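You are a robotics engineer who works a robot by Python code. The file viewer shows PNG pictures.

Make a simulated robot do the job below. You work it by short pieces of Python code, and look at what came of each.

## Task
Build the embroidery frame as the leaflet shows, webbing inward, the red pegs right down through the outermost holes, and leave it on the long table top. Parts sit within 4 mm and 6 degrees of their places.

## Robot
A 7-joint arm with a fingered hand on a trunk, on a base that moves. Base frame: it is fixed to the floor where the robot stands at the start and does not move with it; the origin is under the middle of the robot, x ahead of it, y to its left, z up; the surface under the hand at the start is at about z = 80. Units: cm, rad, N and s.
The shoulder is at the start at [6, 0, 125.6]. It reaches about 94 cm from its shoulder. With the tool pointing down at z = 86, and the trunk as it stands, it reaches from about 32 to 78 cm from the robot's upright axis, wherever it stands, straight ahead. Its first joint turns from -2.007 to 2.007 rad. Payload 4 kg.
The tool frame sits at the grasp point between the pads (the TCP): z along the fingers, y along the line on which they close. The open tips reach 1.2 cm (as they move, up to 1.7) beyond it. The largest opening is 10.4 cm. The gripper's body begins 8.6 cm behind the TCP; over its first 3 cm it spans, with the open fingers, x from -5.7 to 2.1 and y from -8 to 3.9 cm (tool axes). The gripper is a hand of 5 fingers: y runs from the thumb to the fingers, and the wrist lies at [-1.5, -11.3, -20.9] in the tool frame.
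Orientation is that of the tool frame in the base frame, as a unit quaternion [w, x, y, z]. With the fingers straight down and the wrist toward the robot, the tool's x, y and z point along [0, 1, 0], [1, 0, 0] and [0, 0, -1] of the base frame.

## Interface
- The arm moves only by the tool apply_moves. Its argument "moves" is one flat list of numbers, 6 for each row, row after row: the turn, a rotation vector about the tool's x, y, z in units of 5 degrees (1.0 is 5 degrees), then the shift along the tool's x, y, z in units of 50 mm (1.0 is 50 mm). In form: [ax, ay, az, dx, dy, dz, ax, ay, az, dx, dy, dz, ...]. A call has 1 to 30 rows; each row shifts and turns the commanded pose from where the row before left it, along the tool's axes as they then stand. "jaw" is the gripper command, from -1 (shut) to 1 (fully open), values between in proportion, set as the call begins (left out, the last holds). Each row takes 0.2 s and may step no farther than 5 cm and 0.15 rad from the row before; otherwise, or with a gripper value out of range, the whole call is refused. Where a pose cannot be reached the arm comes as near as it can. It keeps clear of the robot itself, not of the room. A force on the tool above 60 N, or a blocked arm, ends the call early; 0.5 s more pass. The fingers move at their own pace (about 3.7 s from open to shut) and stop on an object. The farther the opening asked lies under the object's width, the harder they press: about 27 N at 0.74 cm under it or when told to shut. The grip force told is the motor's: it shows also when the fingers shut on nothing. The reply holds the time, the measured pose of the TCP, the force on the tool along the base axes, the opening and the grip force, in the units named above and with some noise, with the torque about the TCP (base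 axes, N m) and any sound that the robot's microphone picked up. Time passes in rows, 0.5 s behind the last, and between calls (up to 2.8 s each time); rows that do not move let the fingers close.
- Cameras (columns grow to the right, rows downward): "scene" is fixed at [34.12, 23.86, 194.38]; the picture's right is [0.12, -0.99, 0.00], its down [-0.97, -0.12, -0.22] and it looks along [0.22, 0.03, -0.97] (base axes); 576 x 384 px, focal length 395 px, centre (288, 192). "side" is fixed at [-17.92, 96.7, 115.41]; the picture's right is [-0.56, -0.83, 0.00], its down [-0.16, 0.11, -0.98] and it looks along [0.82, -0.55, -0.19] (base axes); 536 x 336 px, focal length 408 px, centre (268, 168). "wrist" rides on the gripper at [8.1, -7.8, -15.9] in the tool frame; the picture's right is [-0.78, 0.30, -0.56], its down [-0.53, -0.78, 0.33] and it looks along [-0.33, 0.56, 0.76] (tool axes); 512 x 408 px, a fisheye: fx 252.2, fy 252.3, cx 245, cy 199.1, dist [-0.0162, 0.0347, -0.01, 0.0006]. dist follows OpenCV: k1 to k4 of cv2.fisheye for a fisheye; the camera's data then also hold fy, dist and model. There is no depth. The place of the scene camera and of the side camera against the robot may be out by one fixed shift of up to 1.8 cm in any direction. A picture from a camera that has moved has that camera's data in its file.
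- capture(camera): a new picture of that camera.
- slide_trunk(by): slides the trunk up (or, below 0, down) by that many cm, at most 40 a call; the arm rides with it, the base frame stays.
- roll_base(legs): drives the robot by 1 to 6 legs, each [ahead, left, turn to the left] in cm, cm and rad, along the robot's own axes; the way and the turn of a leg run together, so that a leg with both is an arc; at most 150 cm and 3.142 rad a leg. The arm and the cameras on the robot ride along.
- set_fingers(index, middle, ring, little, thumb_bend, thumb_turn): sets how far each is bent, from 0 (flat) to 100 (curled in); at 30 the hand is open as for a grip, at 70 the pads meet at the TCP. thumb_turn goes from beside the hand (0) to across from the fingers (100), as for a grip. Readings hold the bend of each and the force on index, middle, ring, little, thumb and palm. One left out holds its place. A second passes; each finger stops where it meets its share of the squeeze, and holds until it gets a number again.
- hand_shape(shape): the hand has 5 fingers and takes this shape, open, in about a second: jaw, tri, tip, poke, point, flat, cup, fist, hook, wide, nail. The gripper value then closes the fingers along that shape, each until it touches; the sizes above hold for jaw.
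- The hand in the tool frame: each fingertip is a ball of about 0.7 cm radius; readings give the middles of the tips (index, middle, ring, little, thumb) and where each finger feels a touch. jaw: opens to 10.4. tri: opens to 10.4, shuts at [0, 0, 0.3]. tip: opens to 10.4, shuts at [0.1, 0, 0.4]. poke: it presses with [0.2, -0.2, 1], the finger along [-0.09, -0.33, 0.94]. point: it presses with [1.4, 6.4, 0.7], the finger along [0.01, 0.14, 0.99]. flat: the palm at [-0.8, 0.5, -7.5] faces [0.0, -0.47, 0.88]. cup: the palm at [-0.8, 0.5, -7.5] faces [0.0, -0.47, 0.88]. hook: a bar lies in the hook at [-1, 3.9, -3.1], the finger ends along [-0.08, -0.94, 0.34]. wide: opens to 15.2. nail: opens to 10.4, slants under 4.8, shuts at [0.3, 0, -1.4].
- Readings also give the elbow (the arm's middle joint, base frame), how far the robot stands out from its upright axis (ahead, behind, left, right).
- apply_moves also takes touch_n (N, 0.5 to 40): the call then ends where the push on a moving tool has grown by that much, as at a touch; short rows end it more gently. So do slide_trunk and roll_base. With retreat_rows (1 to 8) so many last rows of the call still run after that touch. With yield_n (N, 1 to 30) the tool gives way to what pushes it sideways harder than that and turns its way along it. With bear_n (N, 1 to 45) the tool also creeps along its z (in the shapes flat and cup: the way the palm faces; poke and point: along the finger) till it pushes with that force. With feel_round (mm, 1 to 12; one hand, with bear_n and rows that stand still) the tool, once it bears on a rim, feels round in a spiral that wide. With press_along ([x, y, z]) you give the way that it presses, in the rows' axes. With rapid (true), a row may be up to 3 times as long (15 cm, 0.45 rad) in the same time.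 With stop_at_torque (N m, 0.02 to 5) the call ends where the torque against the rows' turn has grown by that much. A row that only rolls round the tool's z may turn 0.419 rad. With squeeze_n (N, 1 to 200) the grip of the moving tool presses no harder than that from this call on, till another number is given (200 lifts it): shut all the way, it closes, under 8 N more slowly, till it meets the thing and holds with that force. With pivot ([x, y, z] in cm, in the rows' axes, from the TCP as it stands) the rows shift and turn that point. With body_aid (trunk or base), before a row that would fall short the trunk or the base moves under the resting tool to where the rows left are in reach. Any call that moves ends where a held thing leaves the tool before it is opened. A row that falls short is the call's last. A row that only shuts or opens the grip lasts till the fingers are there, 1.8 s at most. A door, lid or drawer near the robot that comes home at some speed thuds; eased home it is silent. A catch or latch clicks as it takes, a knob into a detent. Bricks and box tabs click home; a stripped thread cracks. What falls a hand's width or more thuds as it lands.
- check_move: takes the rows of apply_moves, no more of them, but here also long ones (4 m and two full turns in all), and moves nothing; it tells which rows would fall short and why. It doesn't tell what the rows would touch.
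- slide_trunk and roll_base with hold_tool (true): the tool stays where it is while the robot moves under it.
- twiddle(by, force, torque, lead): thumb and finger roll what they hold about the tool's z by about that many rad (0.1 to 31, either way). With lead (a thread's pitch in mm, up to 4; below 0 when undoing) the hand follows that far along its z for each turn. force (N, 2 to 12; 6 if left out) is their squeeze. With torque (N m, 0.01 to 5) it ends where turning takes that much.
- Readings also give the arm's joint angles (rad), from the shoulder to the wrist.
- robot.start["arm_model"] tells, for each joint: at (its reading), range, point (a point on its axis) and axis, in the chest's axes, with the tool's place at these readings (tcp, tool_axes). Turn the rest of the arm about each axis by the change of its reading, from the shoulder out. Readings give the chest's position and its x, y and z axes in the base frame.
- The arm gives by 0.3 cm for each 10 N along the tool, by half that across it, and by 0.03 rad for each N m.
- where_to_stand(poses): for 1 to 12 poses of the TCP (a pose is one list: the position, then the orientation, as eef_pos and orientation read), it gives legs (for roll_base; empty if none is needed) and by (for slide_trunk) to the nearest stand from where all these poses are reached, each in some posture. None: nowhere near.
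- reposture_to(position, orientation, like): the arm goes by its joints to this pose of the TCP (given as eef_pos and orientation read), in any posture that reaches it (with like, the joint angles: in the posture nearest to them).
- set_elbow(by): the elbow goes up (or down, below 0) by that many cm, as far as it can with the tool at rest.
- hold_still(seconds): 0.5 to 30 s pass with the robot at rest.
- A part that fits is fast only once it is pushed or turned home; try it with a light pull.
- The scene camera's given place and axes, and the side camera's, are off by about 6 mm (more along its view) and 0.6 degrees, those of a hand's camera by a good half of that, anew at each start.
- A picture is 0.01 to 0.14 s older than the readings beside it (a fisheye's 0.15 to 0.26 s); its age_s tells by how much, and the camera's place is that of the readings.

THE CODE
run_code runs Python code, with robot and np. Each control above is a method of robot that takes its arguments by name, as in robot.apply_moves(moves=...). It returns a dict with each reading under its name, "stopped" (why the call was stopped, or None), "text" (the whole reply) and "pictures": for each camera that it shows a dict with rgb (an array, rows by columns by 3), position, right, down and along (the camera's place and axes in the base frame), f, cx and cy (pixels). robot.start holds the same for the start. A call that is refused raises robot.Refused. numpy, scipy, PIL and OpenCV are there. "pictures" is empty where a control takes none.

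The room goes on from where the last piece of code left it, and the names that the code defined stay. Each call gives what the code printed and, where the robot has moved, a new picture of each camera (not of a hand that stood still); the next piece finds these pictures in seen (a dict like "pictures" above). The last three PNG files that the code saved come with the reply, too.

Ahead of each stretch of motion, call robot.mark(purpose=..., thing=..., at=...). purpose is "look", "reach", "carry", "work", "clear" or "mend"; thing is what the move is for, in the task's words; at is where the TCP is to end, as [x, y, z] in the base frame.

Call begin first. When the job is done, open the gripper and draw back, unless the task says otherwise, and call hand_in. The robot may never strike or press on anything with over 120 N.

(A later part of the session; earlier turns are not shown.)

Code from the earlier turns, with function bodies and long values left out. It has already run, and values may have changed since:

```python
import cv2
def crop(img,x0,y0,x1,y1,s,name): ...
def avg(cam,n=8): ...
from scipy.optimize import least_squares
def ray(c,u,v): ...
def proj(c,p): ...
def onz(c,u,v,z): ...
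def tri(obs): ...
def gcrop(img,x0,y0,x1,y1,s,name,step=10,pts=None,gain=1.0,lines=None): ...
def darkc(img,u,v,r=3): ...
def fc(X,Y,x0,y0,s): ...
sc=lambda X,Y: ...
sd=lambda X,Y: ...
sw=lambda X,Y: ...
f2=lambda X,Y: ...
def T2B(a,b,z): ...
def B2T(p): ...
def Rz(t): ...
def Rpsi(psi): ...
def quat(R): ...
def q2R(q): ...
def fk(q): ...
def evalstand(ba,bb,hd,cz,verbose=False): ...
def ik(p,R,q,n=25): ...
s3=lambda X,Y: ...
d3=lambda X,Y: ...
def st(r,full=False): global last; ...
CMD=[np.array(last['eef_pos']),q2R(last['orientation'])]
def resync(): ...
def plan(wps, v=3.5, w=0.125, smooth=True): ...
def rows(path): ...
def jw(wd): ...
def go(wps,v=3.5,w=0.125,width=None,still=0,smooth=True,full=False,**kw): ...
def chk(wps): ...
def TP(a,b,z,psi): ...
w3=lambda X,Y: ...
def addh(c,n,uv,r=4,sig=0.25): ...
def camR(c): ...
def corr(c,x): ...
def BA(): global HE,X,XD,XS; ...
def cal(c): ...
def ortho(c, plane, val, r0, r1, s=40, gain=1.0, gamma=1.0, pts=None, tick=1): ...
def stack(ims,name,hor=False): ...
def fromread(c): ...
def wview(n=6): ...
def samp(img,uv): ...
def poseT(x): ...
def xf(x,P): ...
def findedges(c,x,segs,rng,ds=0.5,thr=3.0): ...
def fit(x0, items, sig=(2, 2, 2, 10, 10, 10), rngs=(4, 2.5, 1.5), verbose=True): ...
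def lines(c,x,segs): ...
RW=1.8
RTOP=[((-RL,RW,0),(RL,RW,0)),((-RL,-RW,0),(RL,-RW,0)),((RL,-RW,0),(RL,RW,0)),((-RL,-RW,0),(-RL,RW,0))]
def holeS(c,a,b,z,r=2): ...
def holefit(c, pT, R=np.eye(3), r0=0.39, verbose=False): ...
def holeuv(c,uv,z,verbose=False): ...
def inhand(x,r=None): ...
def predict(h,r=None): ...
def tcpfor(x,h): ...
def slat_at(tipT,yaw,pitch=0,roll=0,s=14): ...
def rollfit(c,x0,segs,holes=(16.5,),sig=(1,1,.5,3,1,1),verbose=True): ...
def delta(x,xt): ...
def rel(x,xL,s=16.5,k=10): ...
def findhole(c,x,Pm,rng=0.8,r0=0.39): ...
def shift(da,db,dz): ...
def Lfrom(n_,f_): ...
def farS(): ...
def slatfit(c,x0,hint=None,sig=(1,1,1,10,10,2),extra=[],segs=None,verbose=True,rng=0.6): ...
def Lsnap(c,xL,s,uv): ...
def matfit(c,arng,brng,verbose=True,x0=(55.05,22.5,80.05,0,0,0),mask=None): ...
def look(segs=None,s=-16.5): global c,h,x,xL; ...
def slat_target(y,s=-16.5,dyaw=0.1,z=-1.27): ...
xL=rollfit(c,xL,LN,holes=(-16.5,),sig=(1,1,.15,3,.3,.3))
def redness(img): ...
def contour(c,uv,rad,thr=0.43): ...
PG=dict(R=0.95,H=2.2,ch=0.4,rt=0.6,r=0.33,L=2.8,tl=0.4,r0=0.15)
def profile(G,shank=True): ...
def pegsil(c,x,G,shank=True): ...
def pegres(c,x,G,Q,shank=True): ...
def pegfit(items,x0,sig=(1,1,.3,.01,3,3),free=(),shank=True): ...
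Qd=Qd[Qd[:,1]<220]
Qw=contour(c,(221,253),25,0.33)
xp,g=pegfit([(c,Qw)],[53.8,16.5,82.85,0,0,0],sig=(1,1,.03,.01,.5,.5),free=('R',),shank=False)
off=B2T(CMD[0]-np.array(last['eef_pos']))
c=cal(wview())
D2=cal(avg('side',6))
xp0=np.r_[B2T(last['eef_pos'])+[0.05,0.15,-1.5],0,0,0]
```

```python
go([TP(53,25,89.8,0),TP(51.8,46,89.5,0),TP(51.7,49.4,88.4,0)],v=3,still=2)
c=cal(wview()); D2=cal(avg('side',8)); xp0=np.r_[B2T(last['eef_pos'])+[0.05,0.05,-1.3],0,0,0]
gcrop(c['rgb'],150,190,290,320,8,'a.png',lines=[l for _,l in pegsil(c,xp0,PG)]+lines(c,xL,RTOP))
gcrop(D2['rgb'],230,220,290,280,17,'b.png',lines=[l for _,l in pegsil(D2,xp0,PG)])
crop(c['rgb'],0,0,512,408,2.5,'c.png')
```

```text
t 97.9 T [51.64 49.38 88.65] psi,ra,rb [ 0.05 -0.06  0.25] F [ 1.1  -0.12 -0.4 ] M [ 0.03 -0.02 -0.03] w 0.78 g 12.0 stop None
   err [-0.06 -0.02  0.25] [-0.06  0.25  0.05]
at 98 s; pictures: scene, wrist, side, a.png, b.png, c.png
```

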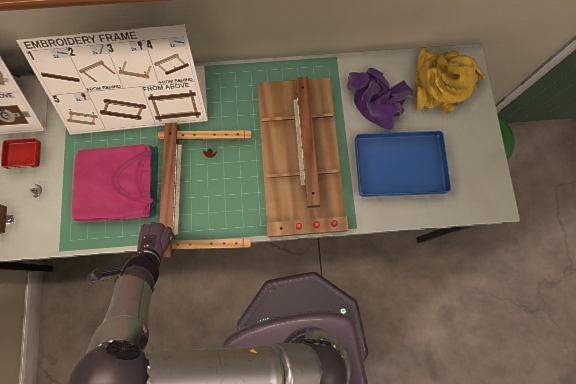

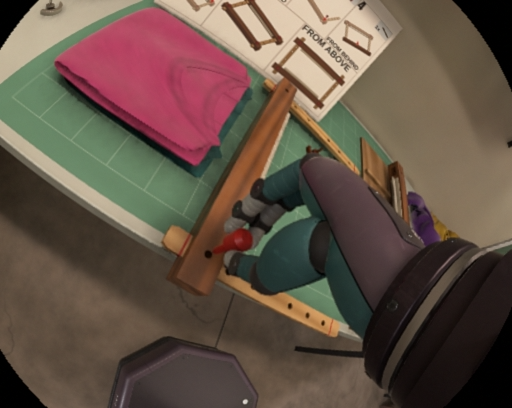

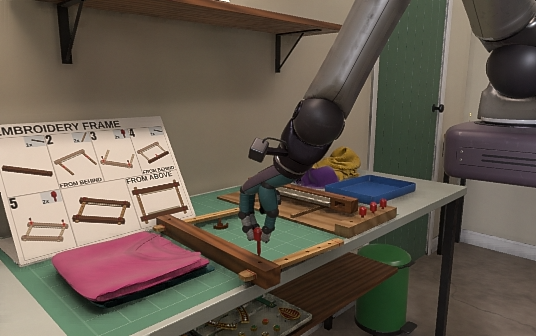

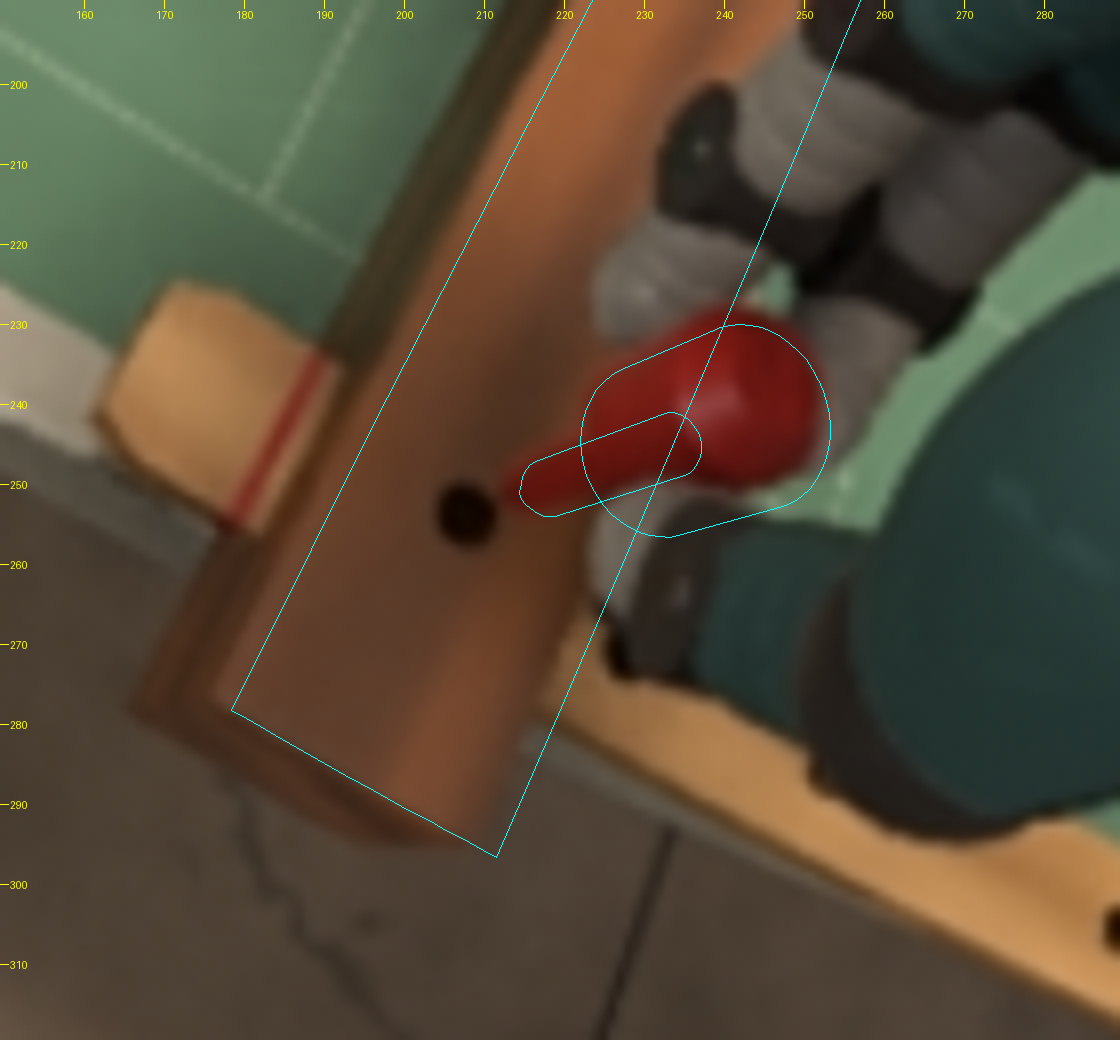

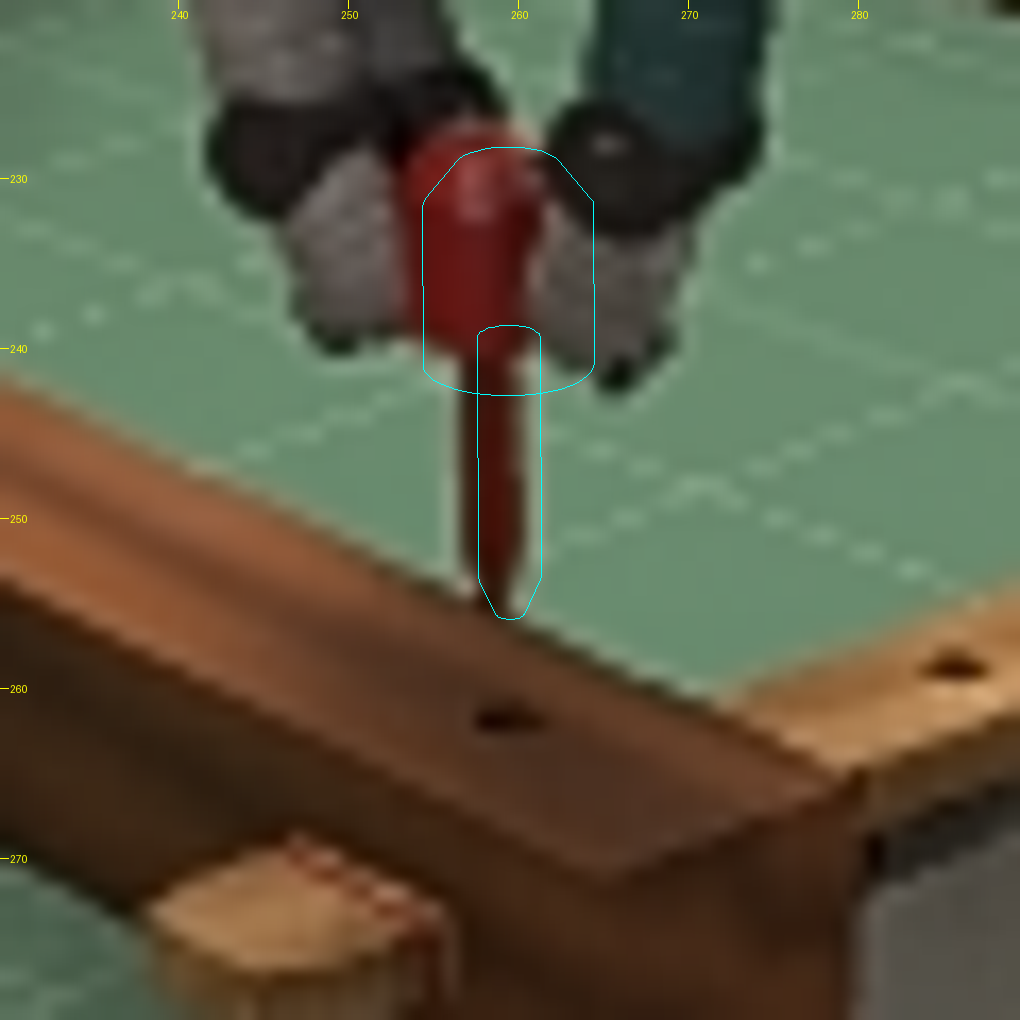

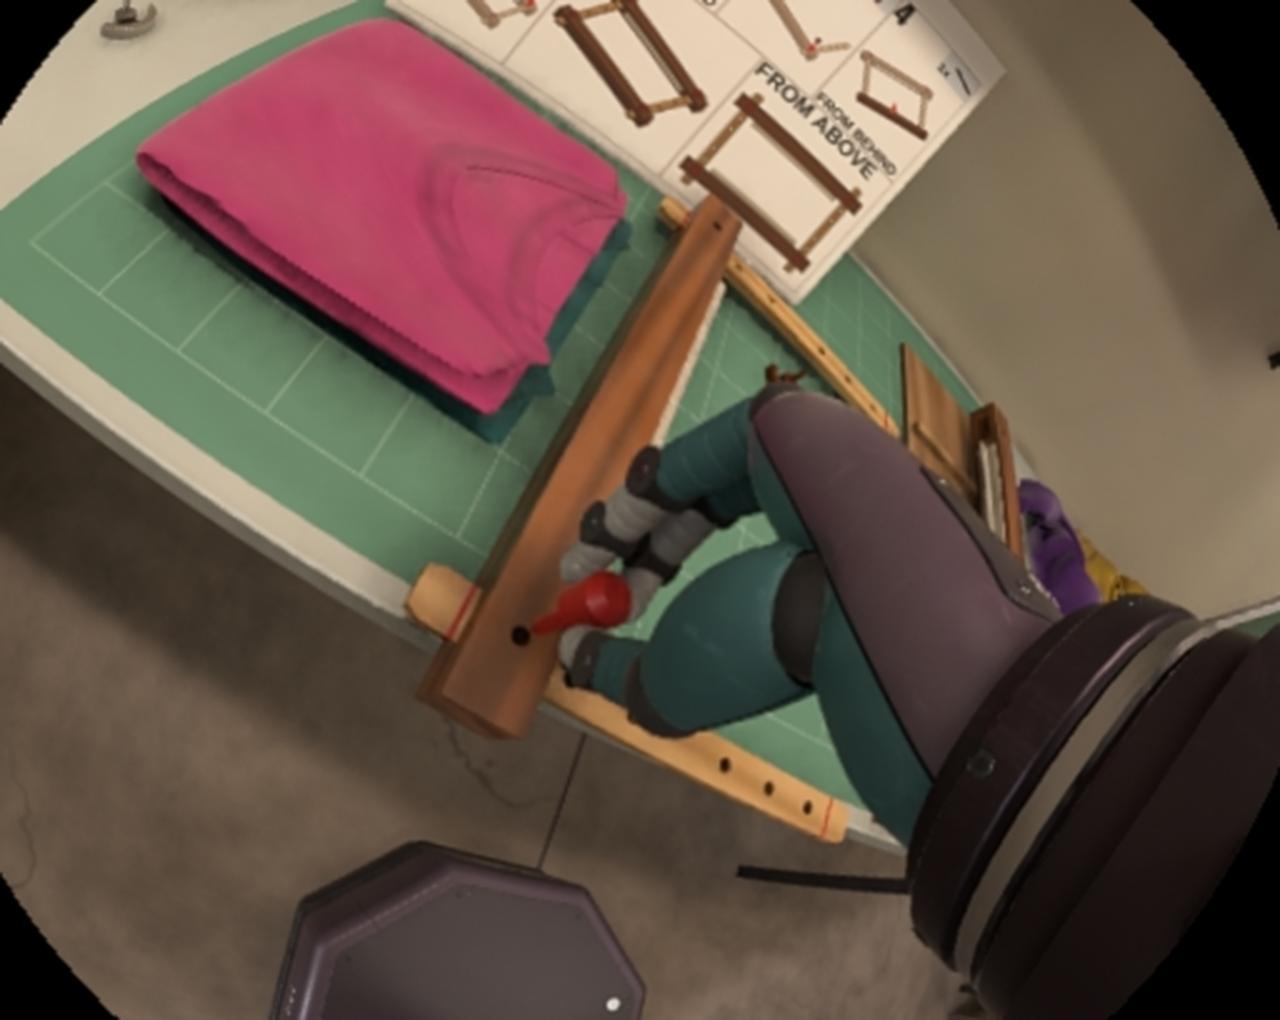

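```python
def aligned(c,D2,uvw,uvd,z=83.3):
    # hole in the side camera's frame; shift the wrist camera so that it sees the hole at the same point
    Hd=onz(D2,*uvd,z); o,d=ray(c,*uvw); P=o+d*((Hd-o)@d); c2=dict(c); c2['position']=c['position']+(Hd-P); return c2,B2T(Hd),B2T(Hd-P)
uvw=holeuv(c,(207.8,253.7),83.3,True); uvd=darkc(D2['rgb'],259.3,261.8,3)
c2,Hh,dd=aligned(c,D2,uvw,uvd,83.4); print(Hh,dd)
Qw=contour(c,(235,243),28,0.40); Qd=contour(D2,(258,238),20,0.12); Qd=Qd[Qd[:,1]<254.5]
def visW(Q): return Q[~((Q[:,1]>247.5)&(Q[:,0]>223)&(Q[:,0]<243))]
Qw=visW(Qw); Qd=Qd[(Qd[:,1]>241)&(np.abs(Qd[:,0]-258.4)<3)|((Qd[:,1]<229)&(np.abs(Qd[:,0]-257.4)<3.5))|((Qd[:,1]>238.5)&(np.abs(Qd[:,0]-255.5)<2))]
PG.update(L=3.0,tl=0.6,r0=0.1,r=0.32,R=0.87)
xp,g=pegfit([(c2,Qw),(D2,Qd)],xp0+[0.2,0.1,0.2,0,0,0],sig=(1,1,1,.01,5,5),free=('L','tl','r','R','H'))
print('tip-hole',B2T(xf(xp,(0,0,-g['L'])))-Hh)
G=dict(PG); G.update(g)
gcrop(c['rgb'],195,215,265,275,16,'a.png',lines=[l for _,l in pegsil(c2,xp,G)],pts=Qw[::3])
gcrop(D2['rgb'],240,220,280,270,20,'b.png',lines=[l for _,l in pegsil(D2,xp,G)],pts=Qd[::2])
print(B2T(tri([(c2,(213.2,251.8)),(D2,(258.5,255.3))])[0])-Hh)
# slat offset in this view
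xLn=rollfit(c,Lsnap(c,xL,16.5,uvw),[((-12,-RW,0),(14.5,-RW,0)),((-10,RW,0),(0,RW,0)),RTOP[2]],holes=(16.5,-16.5),sig=(1,1,.3,3,1,.3))
ortho(c,'z',xLn[2]-1.25,(47,57),(46,55),80,1.4,pts=[B2T(xf(xLn,(16.5+k,-1.93,0)))[:2] for k in (-1,0,1)]).save('c.png')
```

```text
hole [51.52 49.59 83.3 ] r 0.374 res 0.012
[51.65 49.54 83.4 ] [ 0.14 -0.06  0.07]
peg [51.81 49.63 87.82 -0.   -1.16 -3.98] sd [0.05 0.05 0.09 0.01 1.8  1.57] {'L': np.float64(3.76), 'tl': np.float64(0.6), 'r': np.float64(0.29), 'R': np.float64(0.79), 'H': np.float64(2.18)} med 0.26 tip [51.87 49.42 84.82]
tip-hole [ 0.23 -0.17  0.67]
[0.   0.11 1.29]
fit [ 68.01  48.74  83.21 177.09  -0.21   0.02] sd [0.04 0.03 0.08 0.08 0.22 0.29] n 90 rms 0.24
  err [np.float64(0.02), np.float64(0.18)] holes [51.53 49.58 83.27] [84.49 47.9  83.15]
at 98 s; pictures: a.png, b.png, c.png
```

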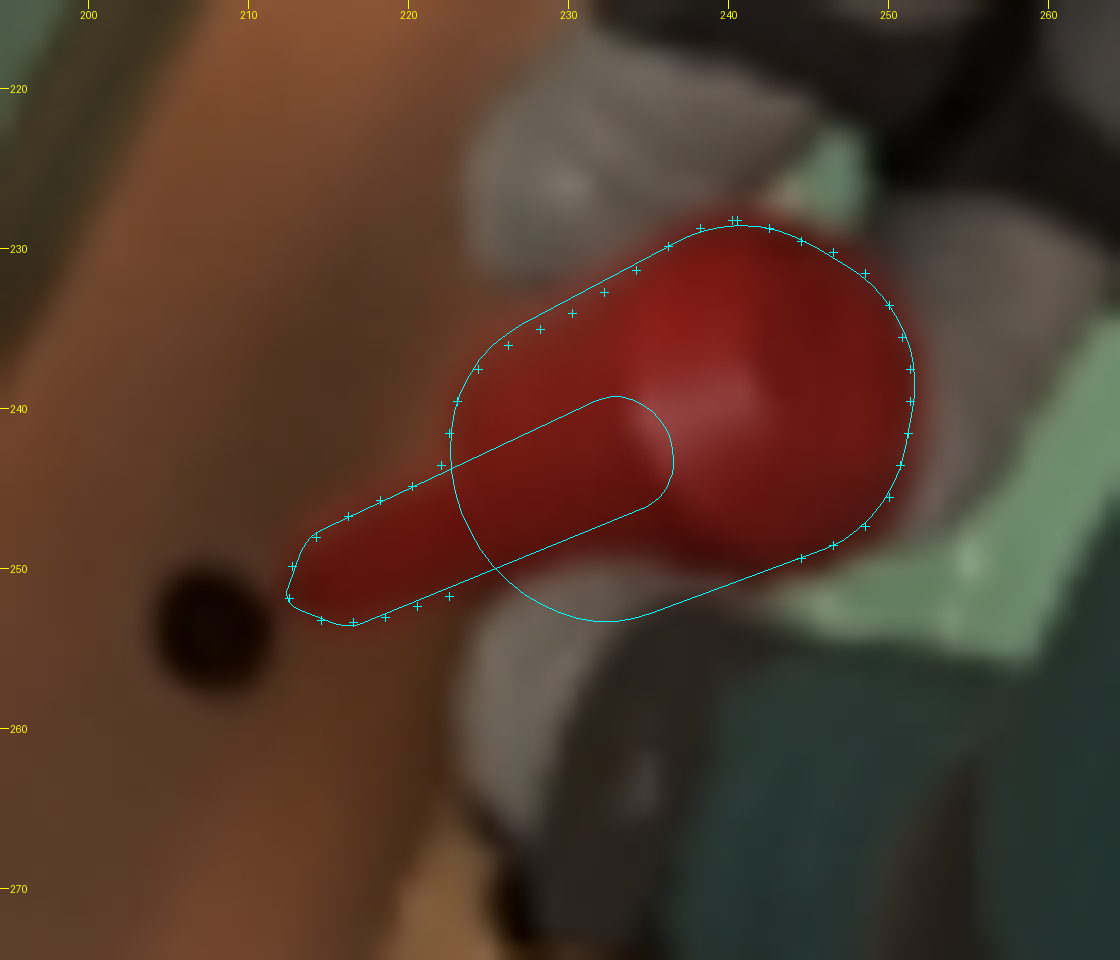

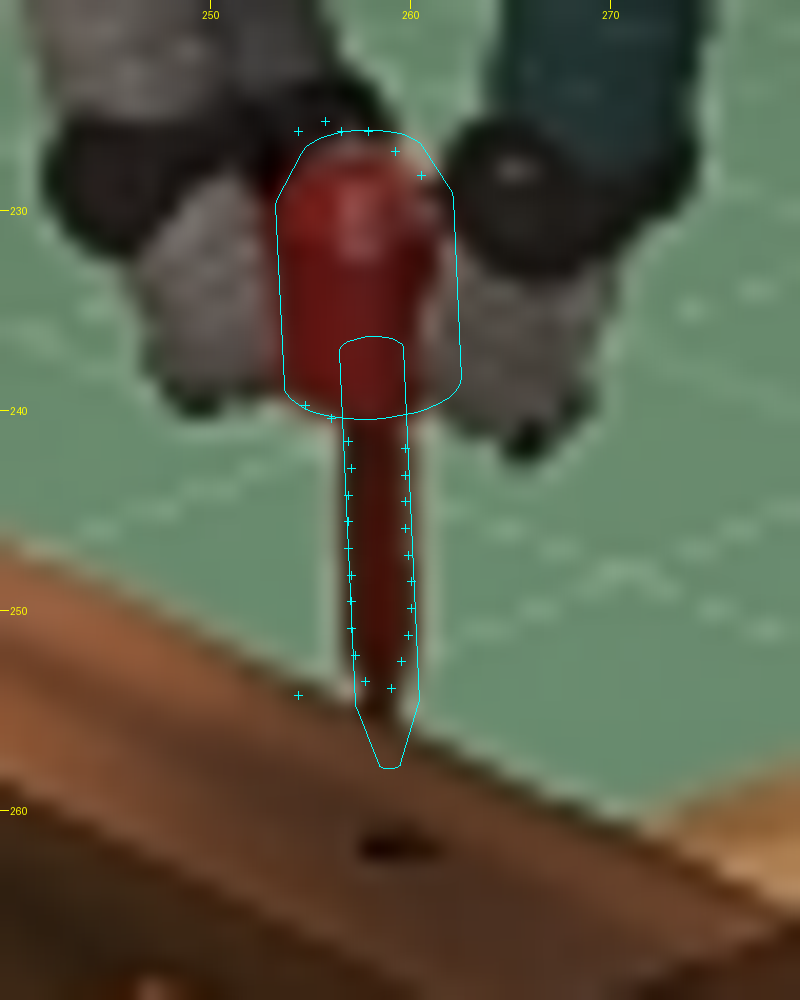

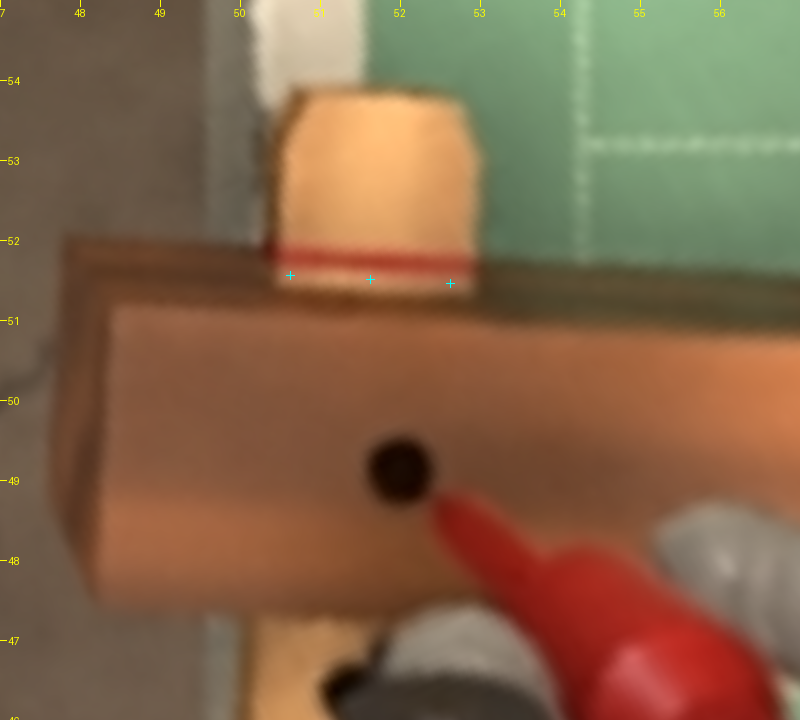

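```python
PG.update(L=3.15,tl=0.6,r=0.29,R=0.79,H=2.15,r0=0.1)
xp,_=pegfit([(c2,Qw),(D2,Qd[Qd[:,1]>235])],xp,sig=(1,1,1,.01,5,5))
def pegdelta(xp,Hh,dz,lat=(0,0)):
    xt=np.r_[Hh+[lat[0],lat[1],dz+PG['L']],0,0,0]; p,R=poseT(xp); pt,Rt=poseT(xt); dR=Rt@R.T
    tcp=np.array(last['eef_pos'])+T2B(*dd); return CMD[0]+(pt+dR@(tcp-p)-tcp),dR@CMD[1]
assert np.abs(xp[4:]).max()<6
robot.mark(purpose='work',thing='first red peg',at=list(T2B(51.5,49.45,84.4)))
pa_=pegdelta(xp,Hh,0.4,(0,0.04)); print(B2T(pa_[0]-CMD[0]))
go([pa_,(pa_[0]+[0,0,-1.2],pa_[1])],v=0.25,w=0.015,still=1,touch_n=4); print(last['touch'],last['finger forces'])
c=cal(wview()); D2=cal(avg('side',8))
gcrop(c['rgb'],170,200,280,300,9,'a.png'); gcrop(D2['rgb'],230,220,290,280,17,'b.png')
```

```text
peg [51.77 49.66 87.79 -0.    1.73 -1.41] sd [0.06 0.06 0.12 0.01 0.53 0.53] {} med 0.31 tip [51.67 49.58 84.64]
[-0.14 -0.1  -0.85]
t 100.1 T [51.42 49.23 87.27] psi,ra,rb [ 0.03  1.32 -1.43] F [-0.   -0.51  0.4 ] M [-0.   -0.01  0.02] w 0.74 g 12.7 stop stopped in row 9: the force on the tool changed by as much as was asked; the commanded pose now lies on the row's line, as far along as the tool got
[[0.63, 0.83, 0.37], [-0.35, 0.5, 0.23], None, None, [0.17, -0.77, 0.31]] [10.5, 2.4, 0.0, 0.1, 11.1, 0.0]
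at 100 s; pictures: scene, wrist, side, a.png, b.png
```

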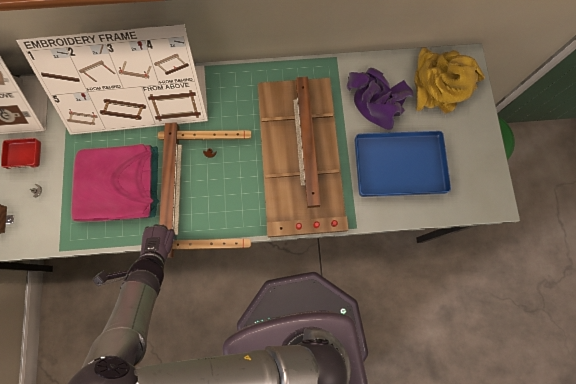

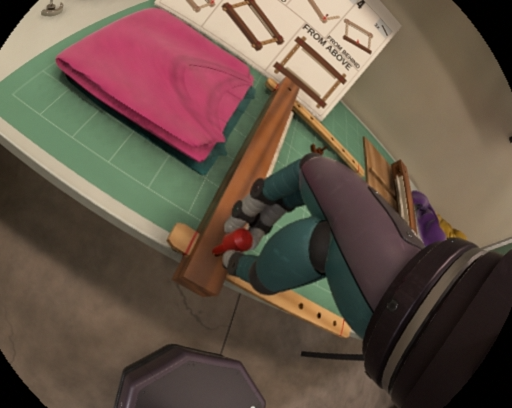

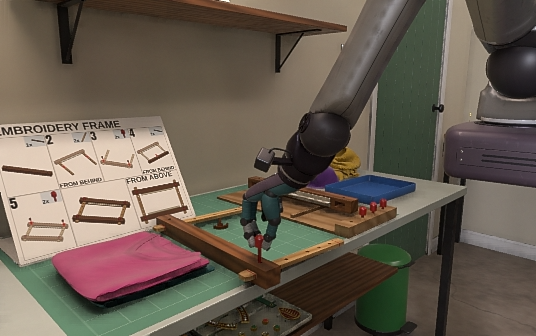

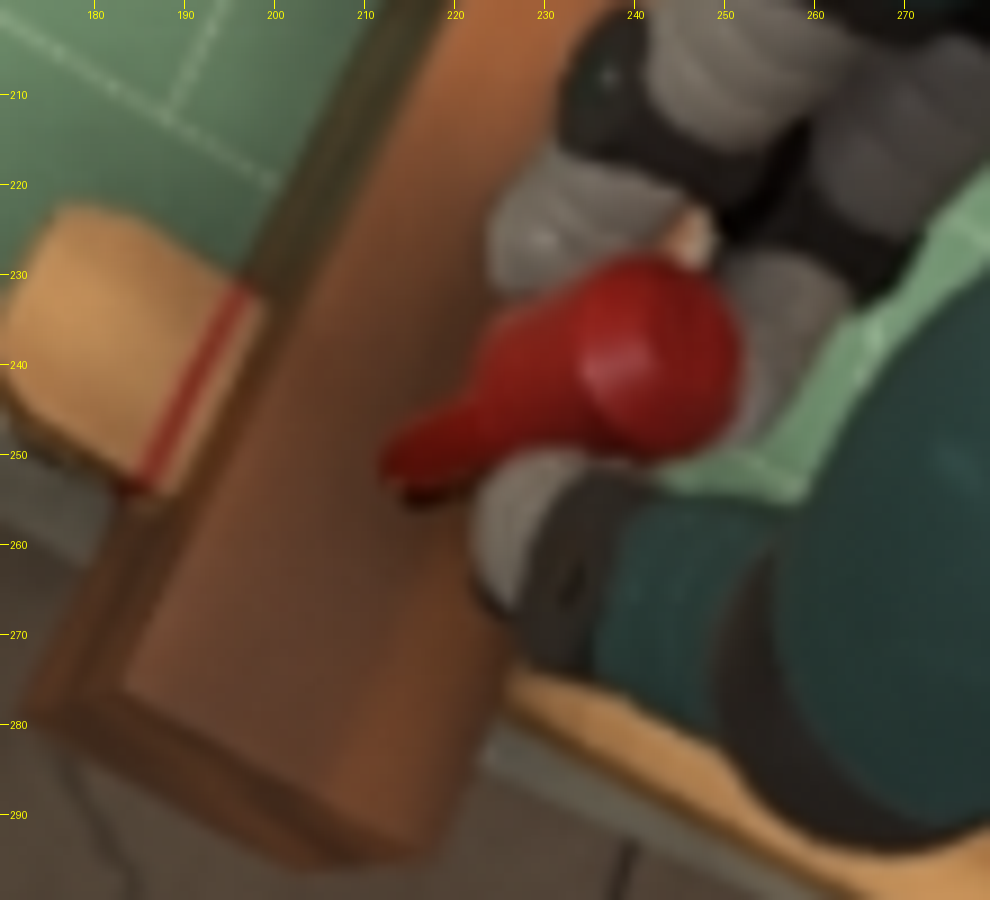

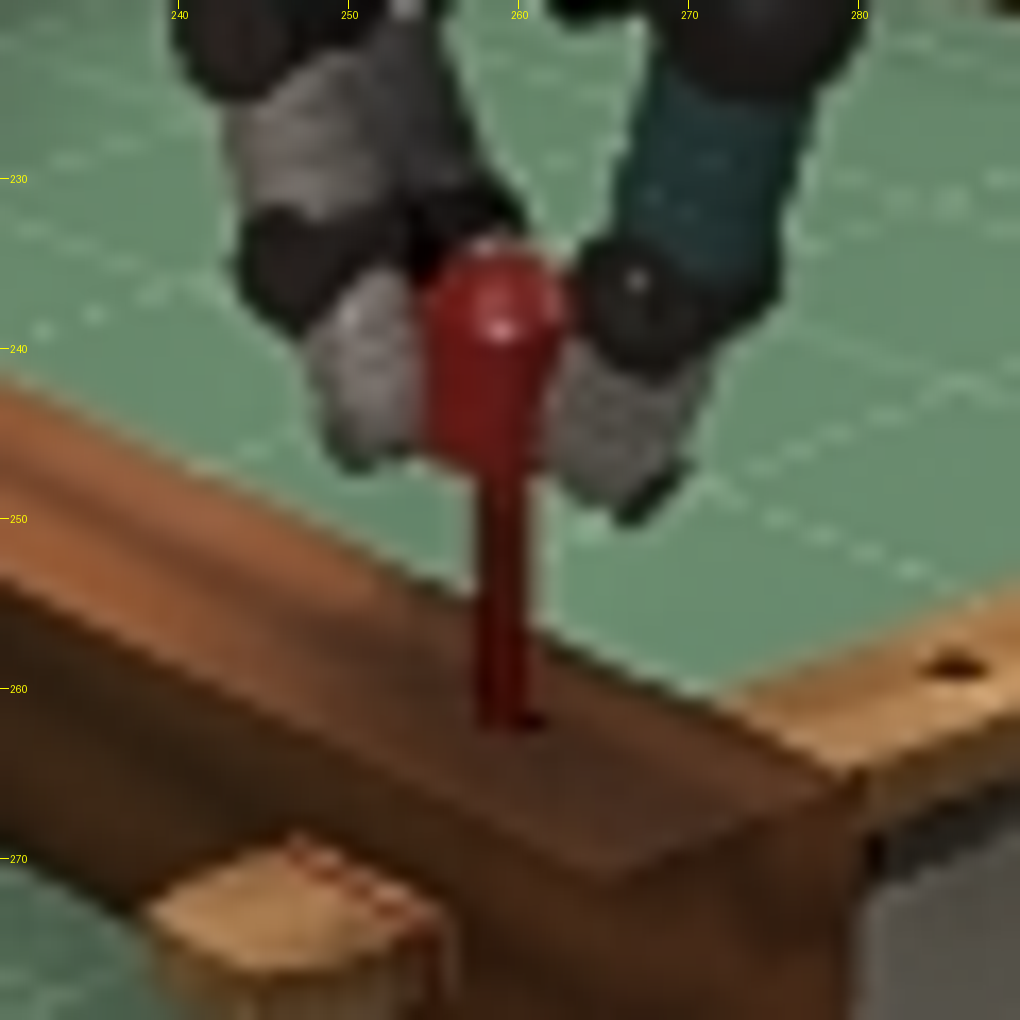

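```python
go([shift(-0.06,-0.04,-0.2),shift(-0.06,-0.04,-2.8)],v=0.2,still=1,touch_n=9); print(last['touch'],last['finger forces'],last.get('mean force'))
c=cal(wview()); D2=cal(avg('side',8))
gcrop(c['rgb'],170,200,280,300,9,'a.png'); gcrop(D2['rgb'],230,220,290,280,17,'b.png')
```

```text
t 103.8 T [51.31 49.28 84.62] psi,ra,rb [ 0.03  1.4  -1.52] F [-0.22 -0.57  3.2 ] M [-0.01  0.02 -0.01] w 0.74 g 11.9 stop None
   err [-0.05  0.09  0.15] [ 0.07 -0.09 -0.  ]
[[0.88, 0.82, 0.34], [-0.38, 0.55, 0.4], None, None, [0.27, -1.0, 0.51]] [10.5, 2.9, 0.1, 0.0, 13.6, 0.0] None
at 104 s; pictures: scene, wrist, side, a.png, b.png
```

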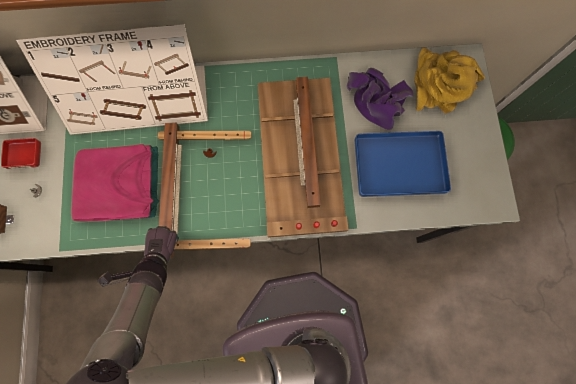

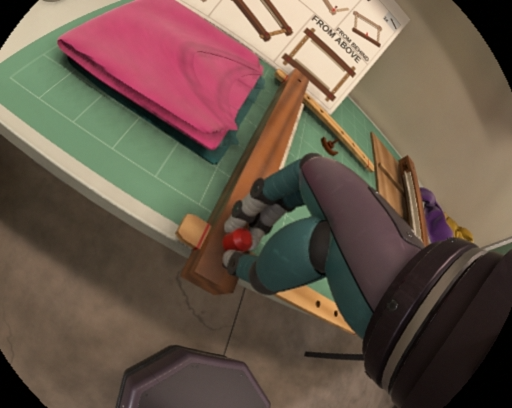

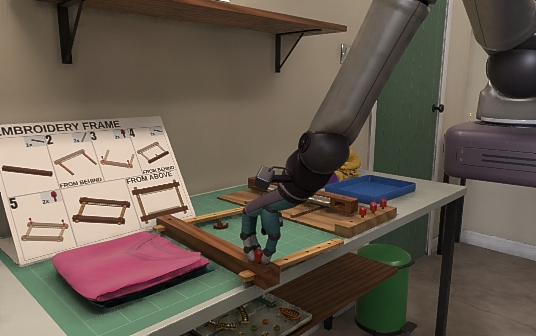

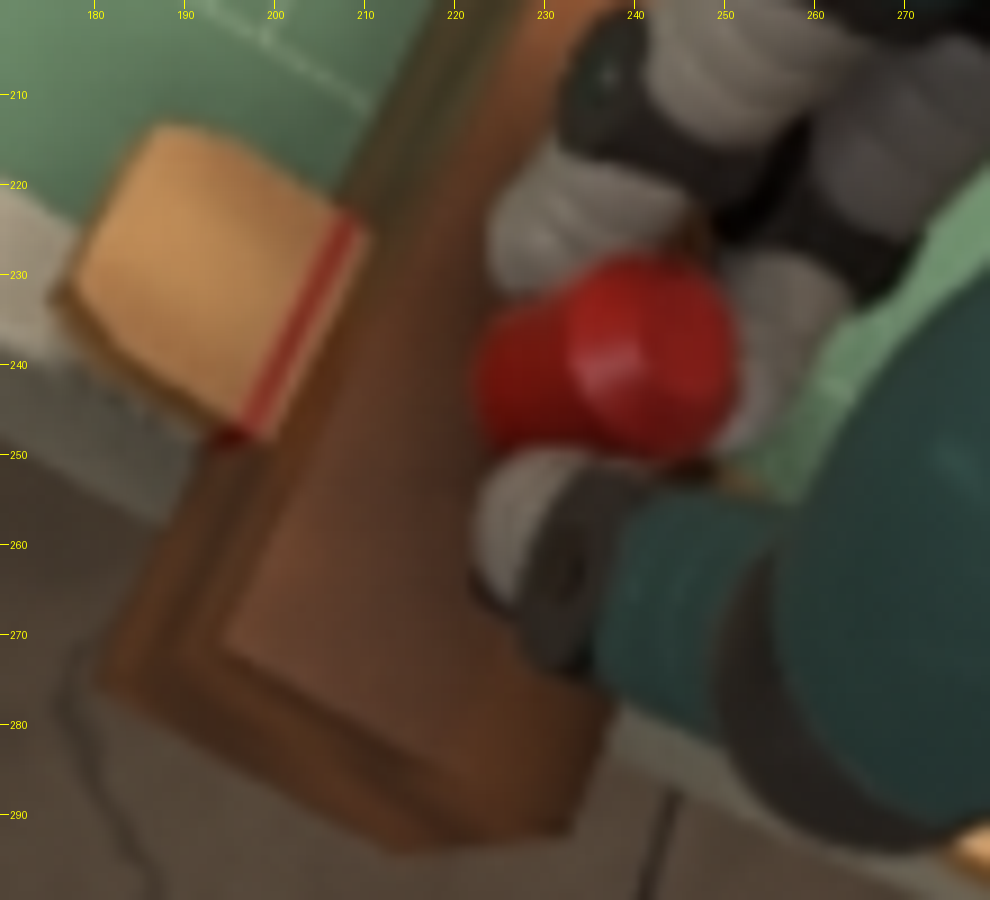

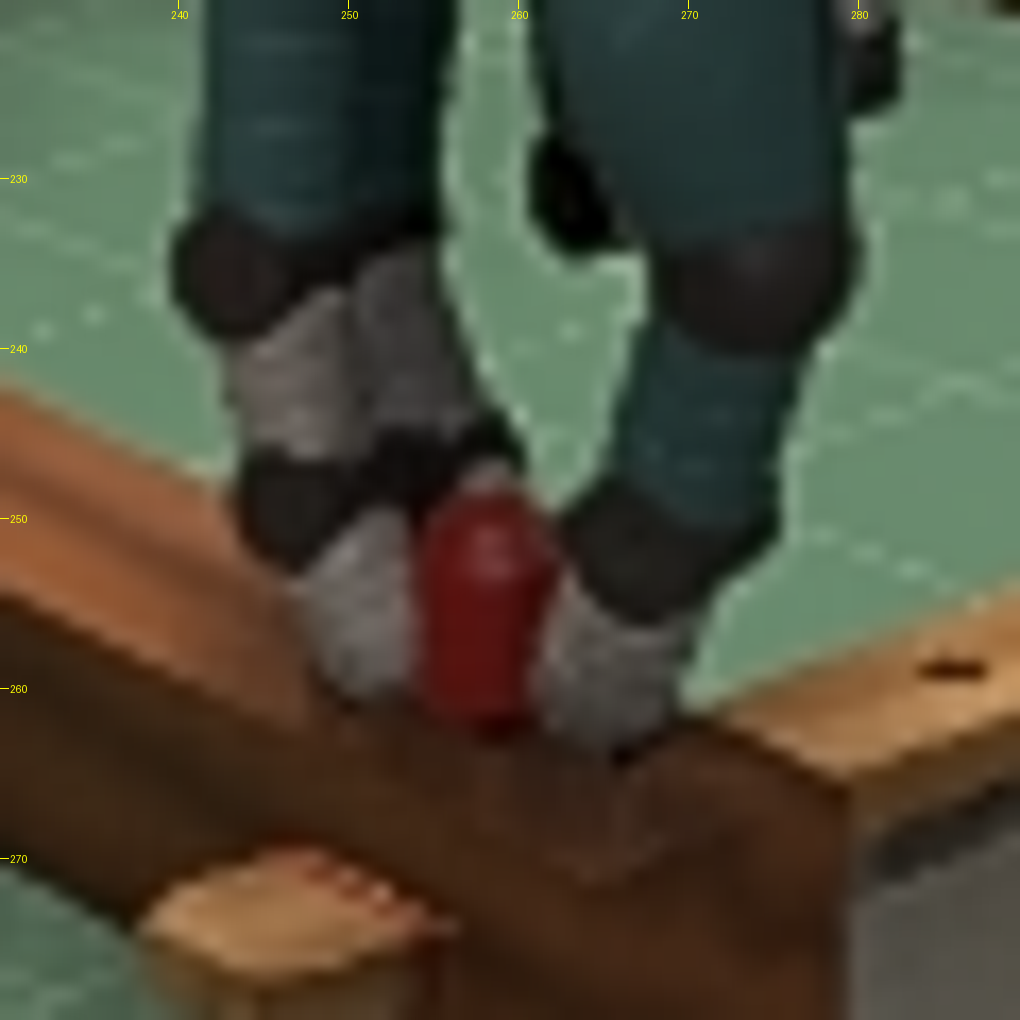

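```python
robot.mark(purpose='clear',thing='first red peg',at=list(T2B(51.3,49.3,87)))
go([shift(0,0,0.2)],still=3,width=3.0)
c=cal(wview()); D2=cal(avg('side',8))
xs=np.r_[Hh+[0,0.08,0],0,0,0]; G=dict(PG,R=0.87)
gcrop(c['rgb'],170,200,280,300,9,'a.png'); gcrop(D2['rgb'],235,235,285,285,20,'b.png',lines=[l for _,l in pegsil(D2,xs,G,False)])
```

```text
t 105.2 T [51.4  49.26 84.64] psi,ra,rb [ 0.03  1.41 -1.36] F [ 0.72 -0.96  0.3 ] M [0.03 0.01 0.01] w 3.2 g 0.1 stop None
   err [ 0.04  0.08 -0.03] [0.09 0.07 0.  ]
at 105 s; pictures: scene, wrist, side, a.png, b.png
```

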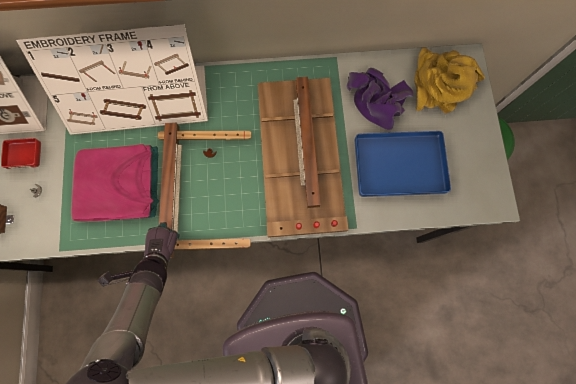

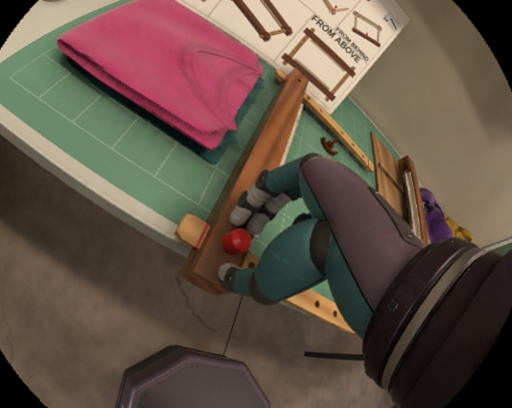

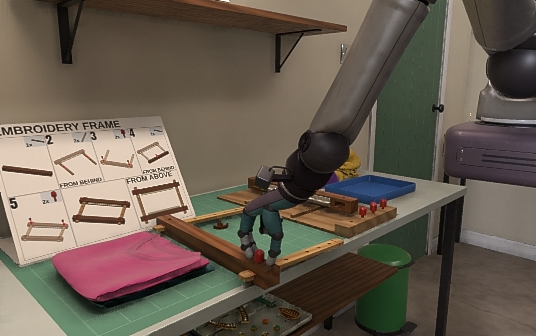

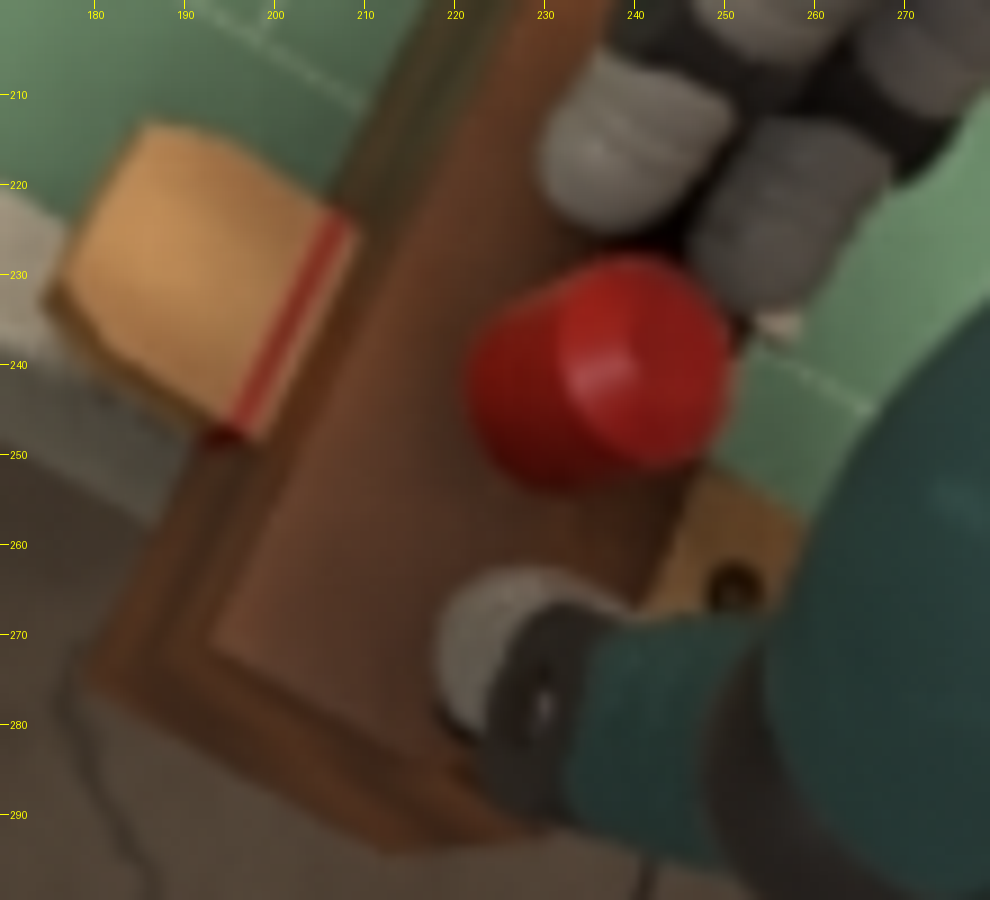

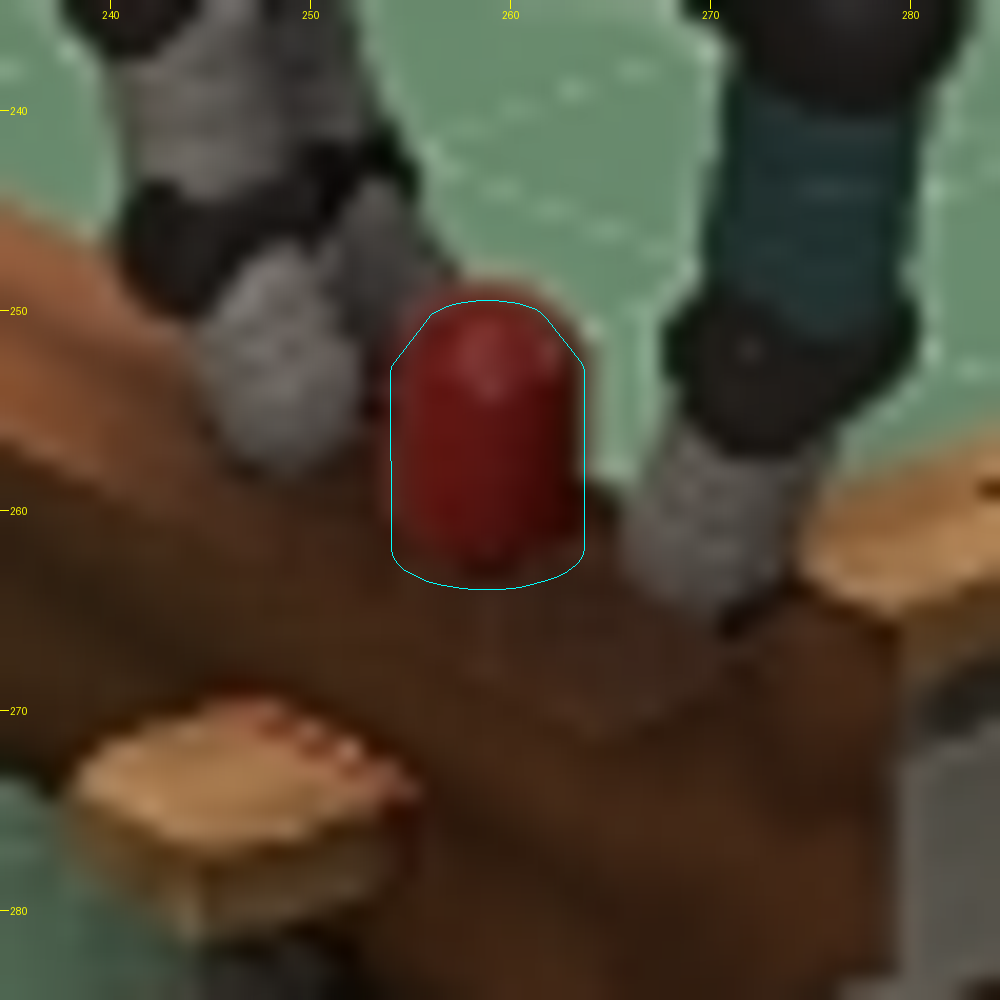

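```python
th=np.array(last['fingertips'][4]); print(th)
robot.mark(purpose='work',thing='first red peg',at=list(T2B(54.0,49.45,86.5)))
da=0.2-th[1]; db=0.2-th[0]
go([shift(0.2,0,1.8),shift(1.2,db/2,2.7),shift(da,db,2.6)],v=0.9)
go([shift(0,0,-1.1)],v=0.12,still=2,touch_n=6); print(last['touch'],last['finger forces'],last.get('mean force'))
D2=cal(avg('side',8)); gcrop(D2['rgb'],235,235,285,285,20,'b.png',lines=[l for _,l in pegsil(D2,xs,G,False)])
```

```text
[-0.03 -2.39  0.27]
t 107.2 T [53.97 49.37 87.24] psi,ra,rb [ 0.03  1.41 -1.36] F [ 0.43  0.12 -0.5 ] M [0.02 0.02 0.01] w 3.12 g 0.1 stop None
   err [ 0.02 -0.05 -0.03] [0.09 0.07 0.  ]
t 109.8 T [54.12 49.47 86.79] psi,ra,rb [ 0.03  1.43 -1.2 ] F [ 0.1  -0.02  1.2 ] M [-0.01  0.02  0.01] w 3.12 g 0.0 stop stopped in row 11: the force on the tool changed by as much as was asked; the commanded pose now lies on the row's line, as far along as the tool got
[None, None, None, None, [0.41, -2.7, 1.14]] [0.0, 0.0, 0.0, 0.0, 0.7, 0.0] None
at 110 s; pictures: scene, wrist, side, b.png
```

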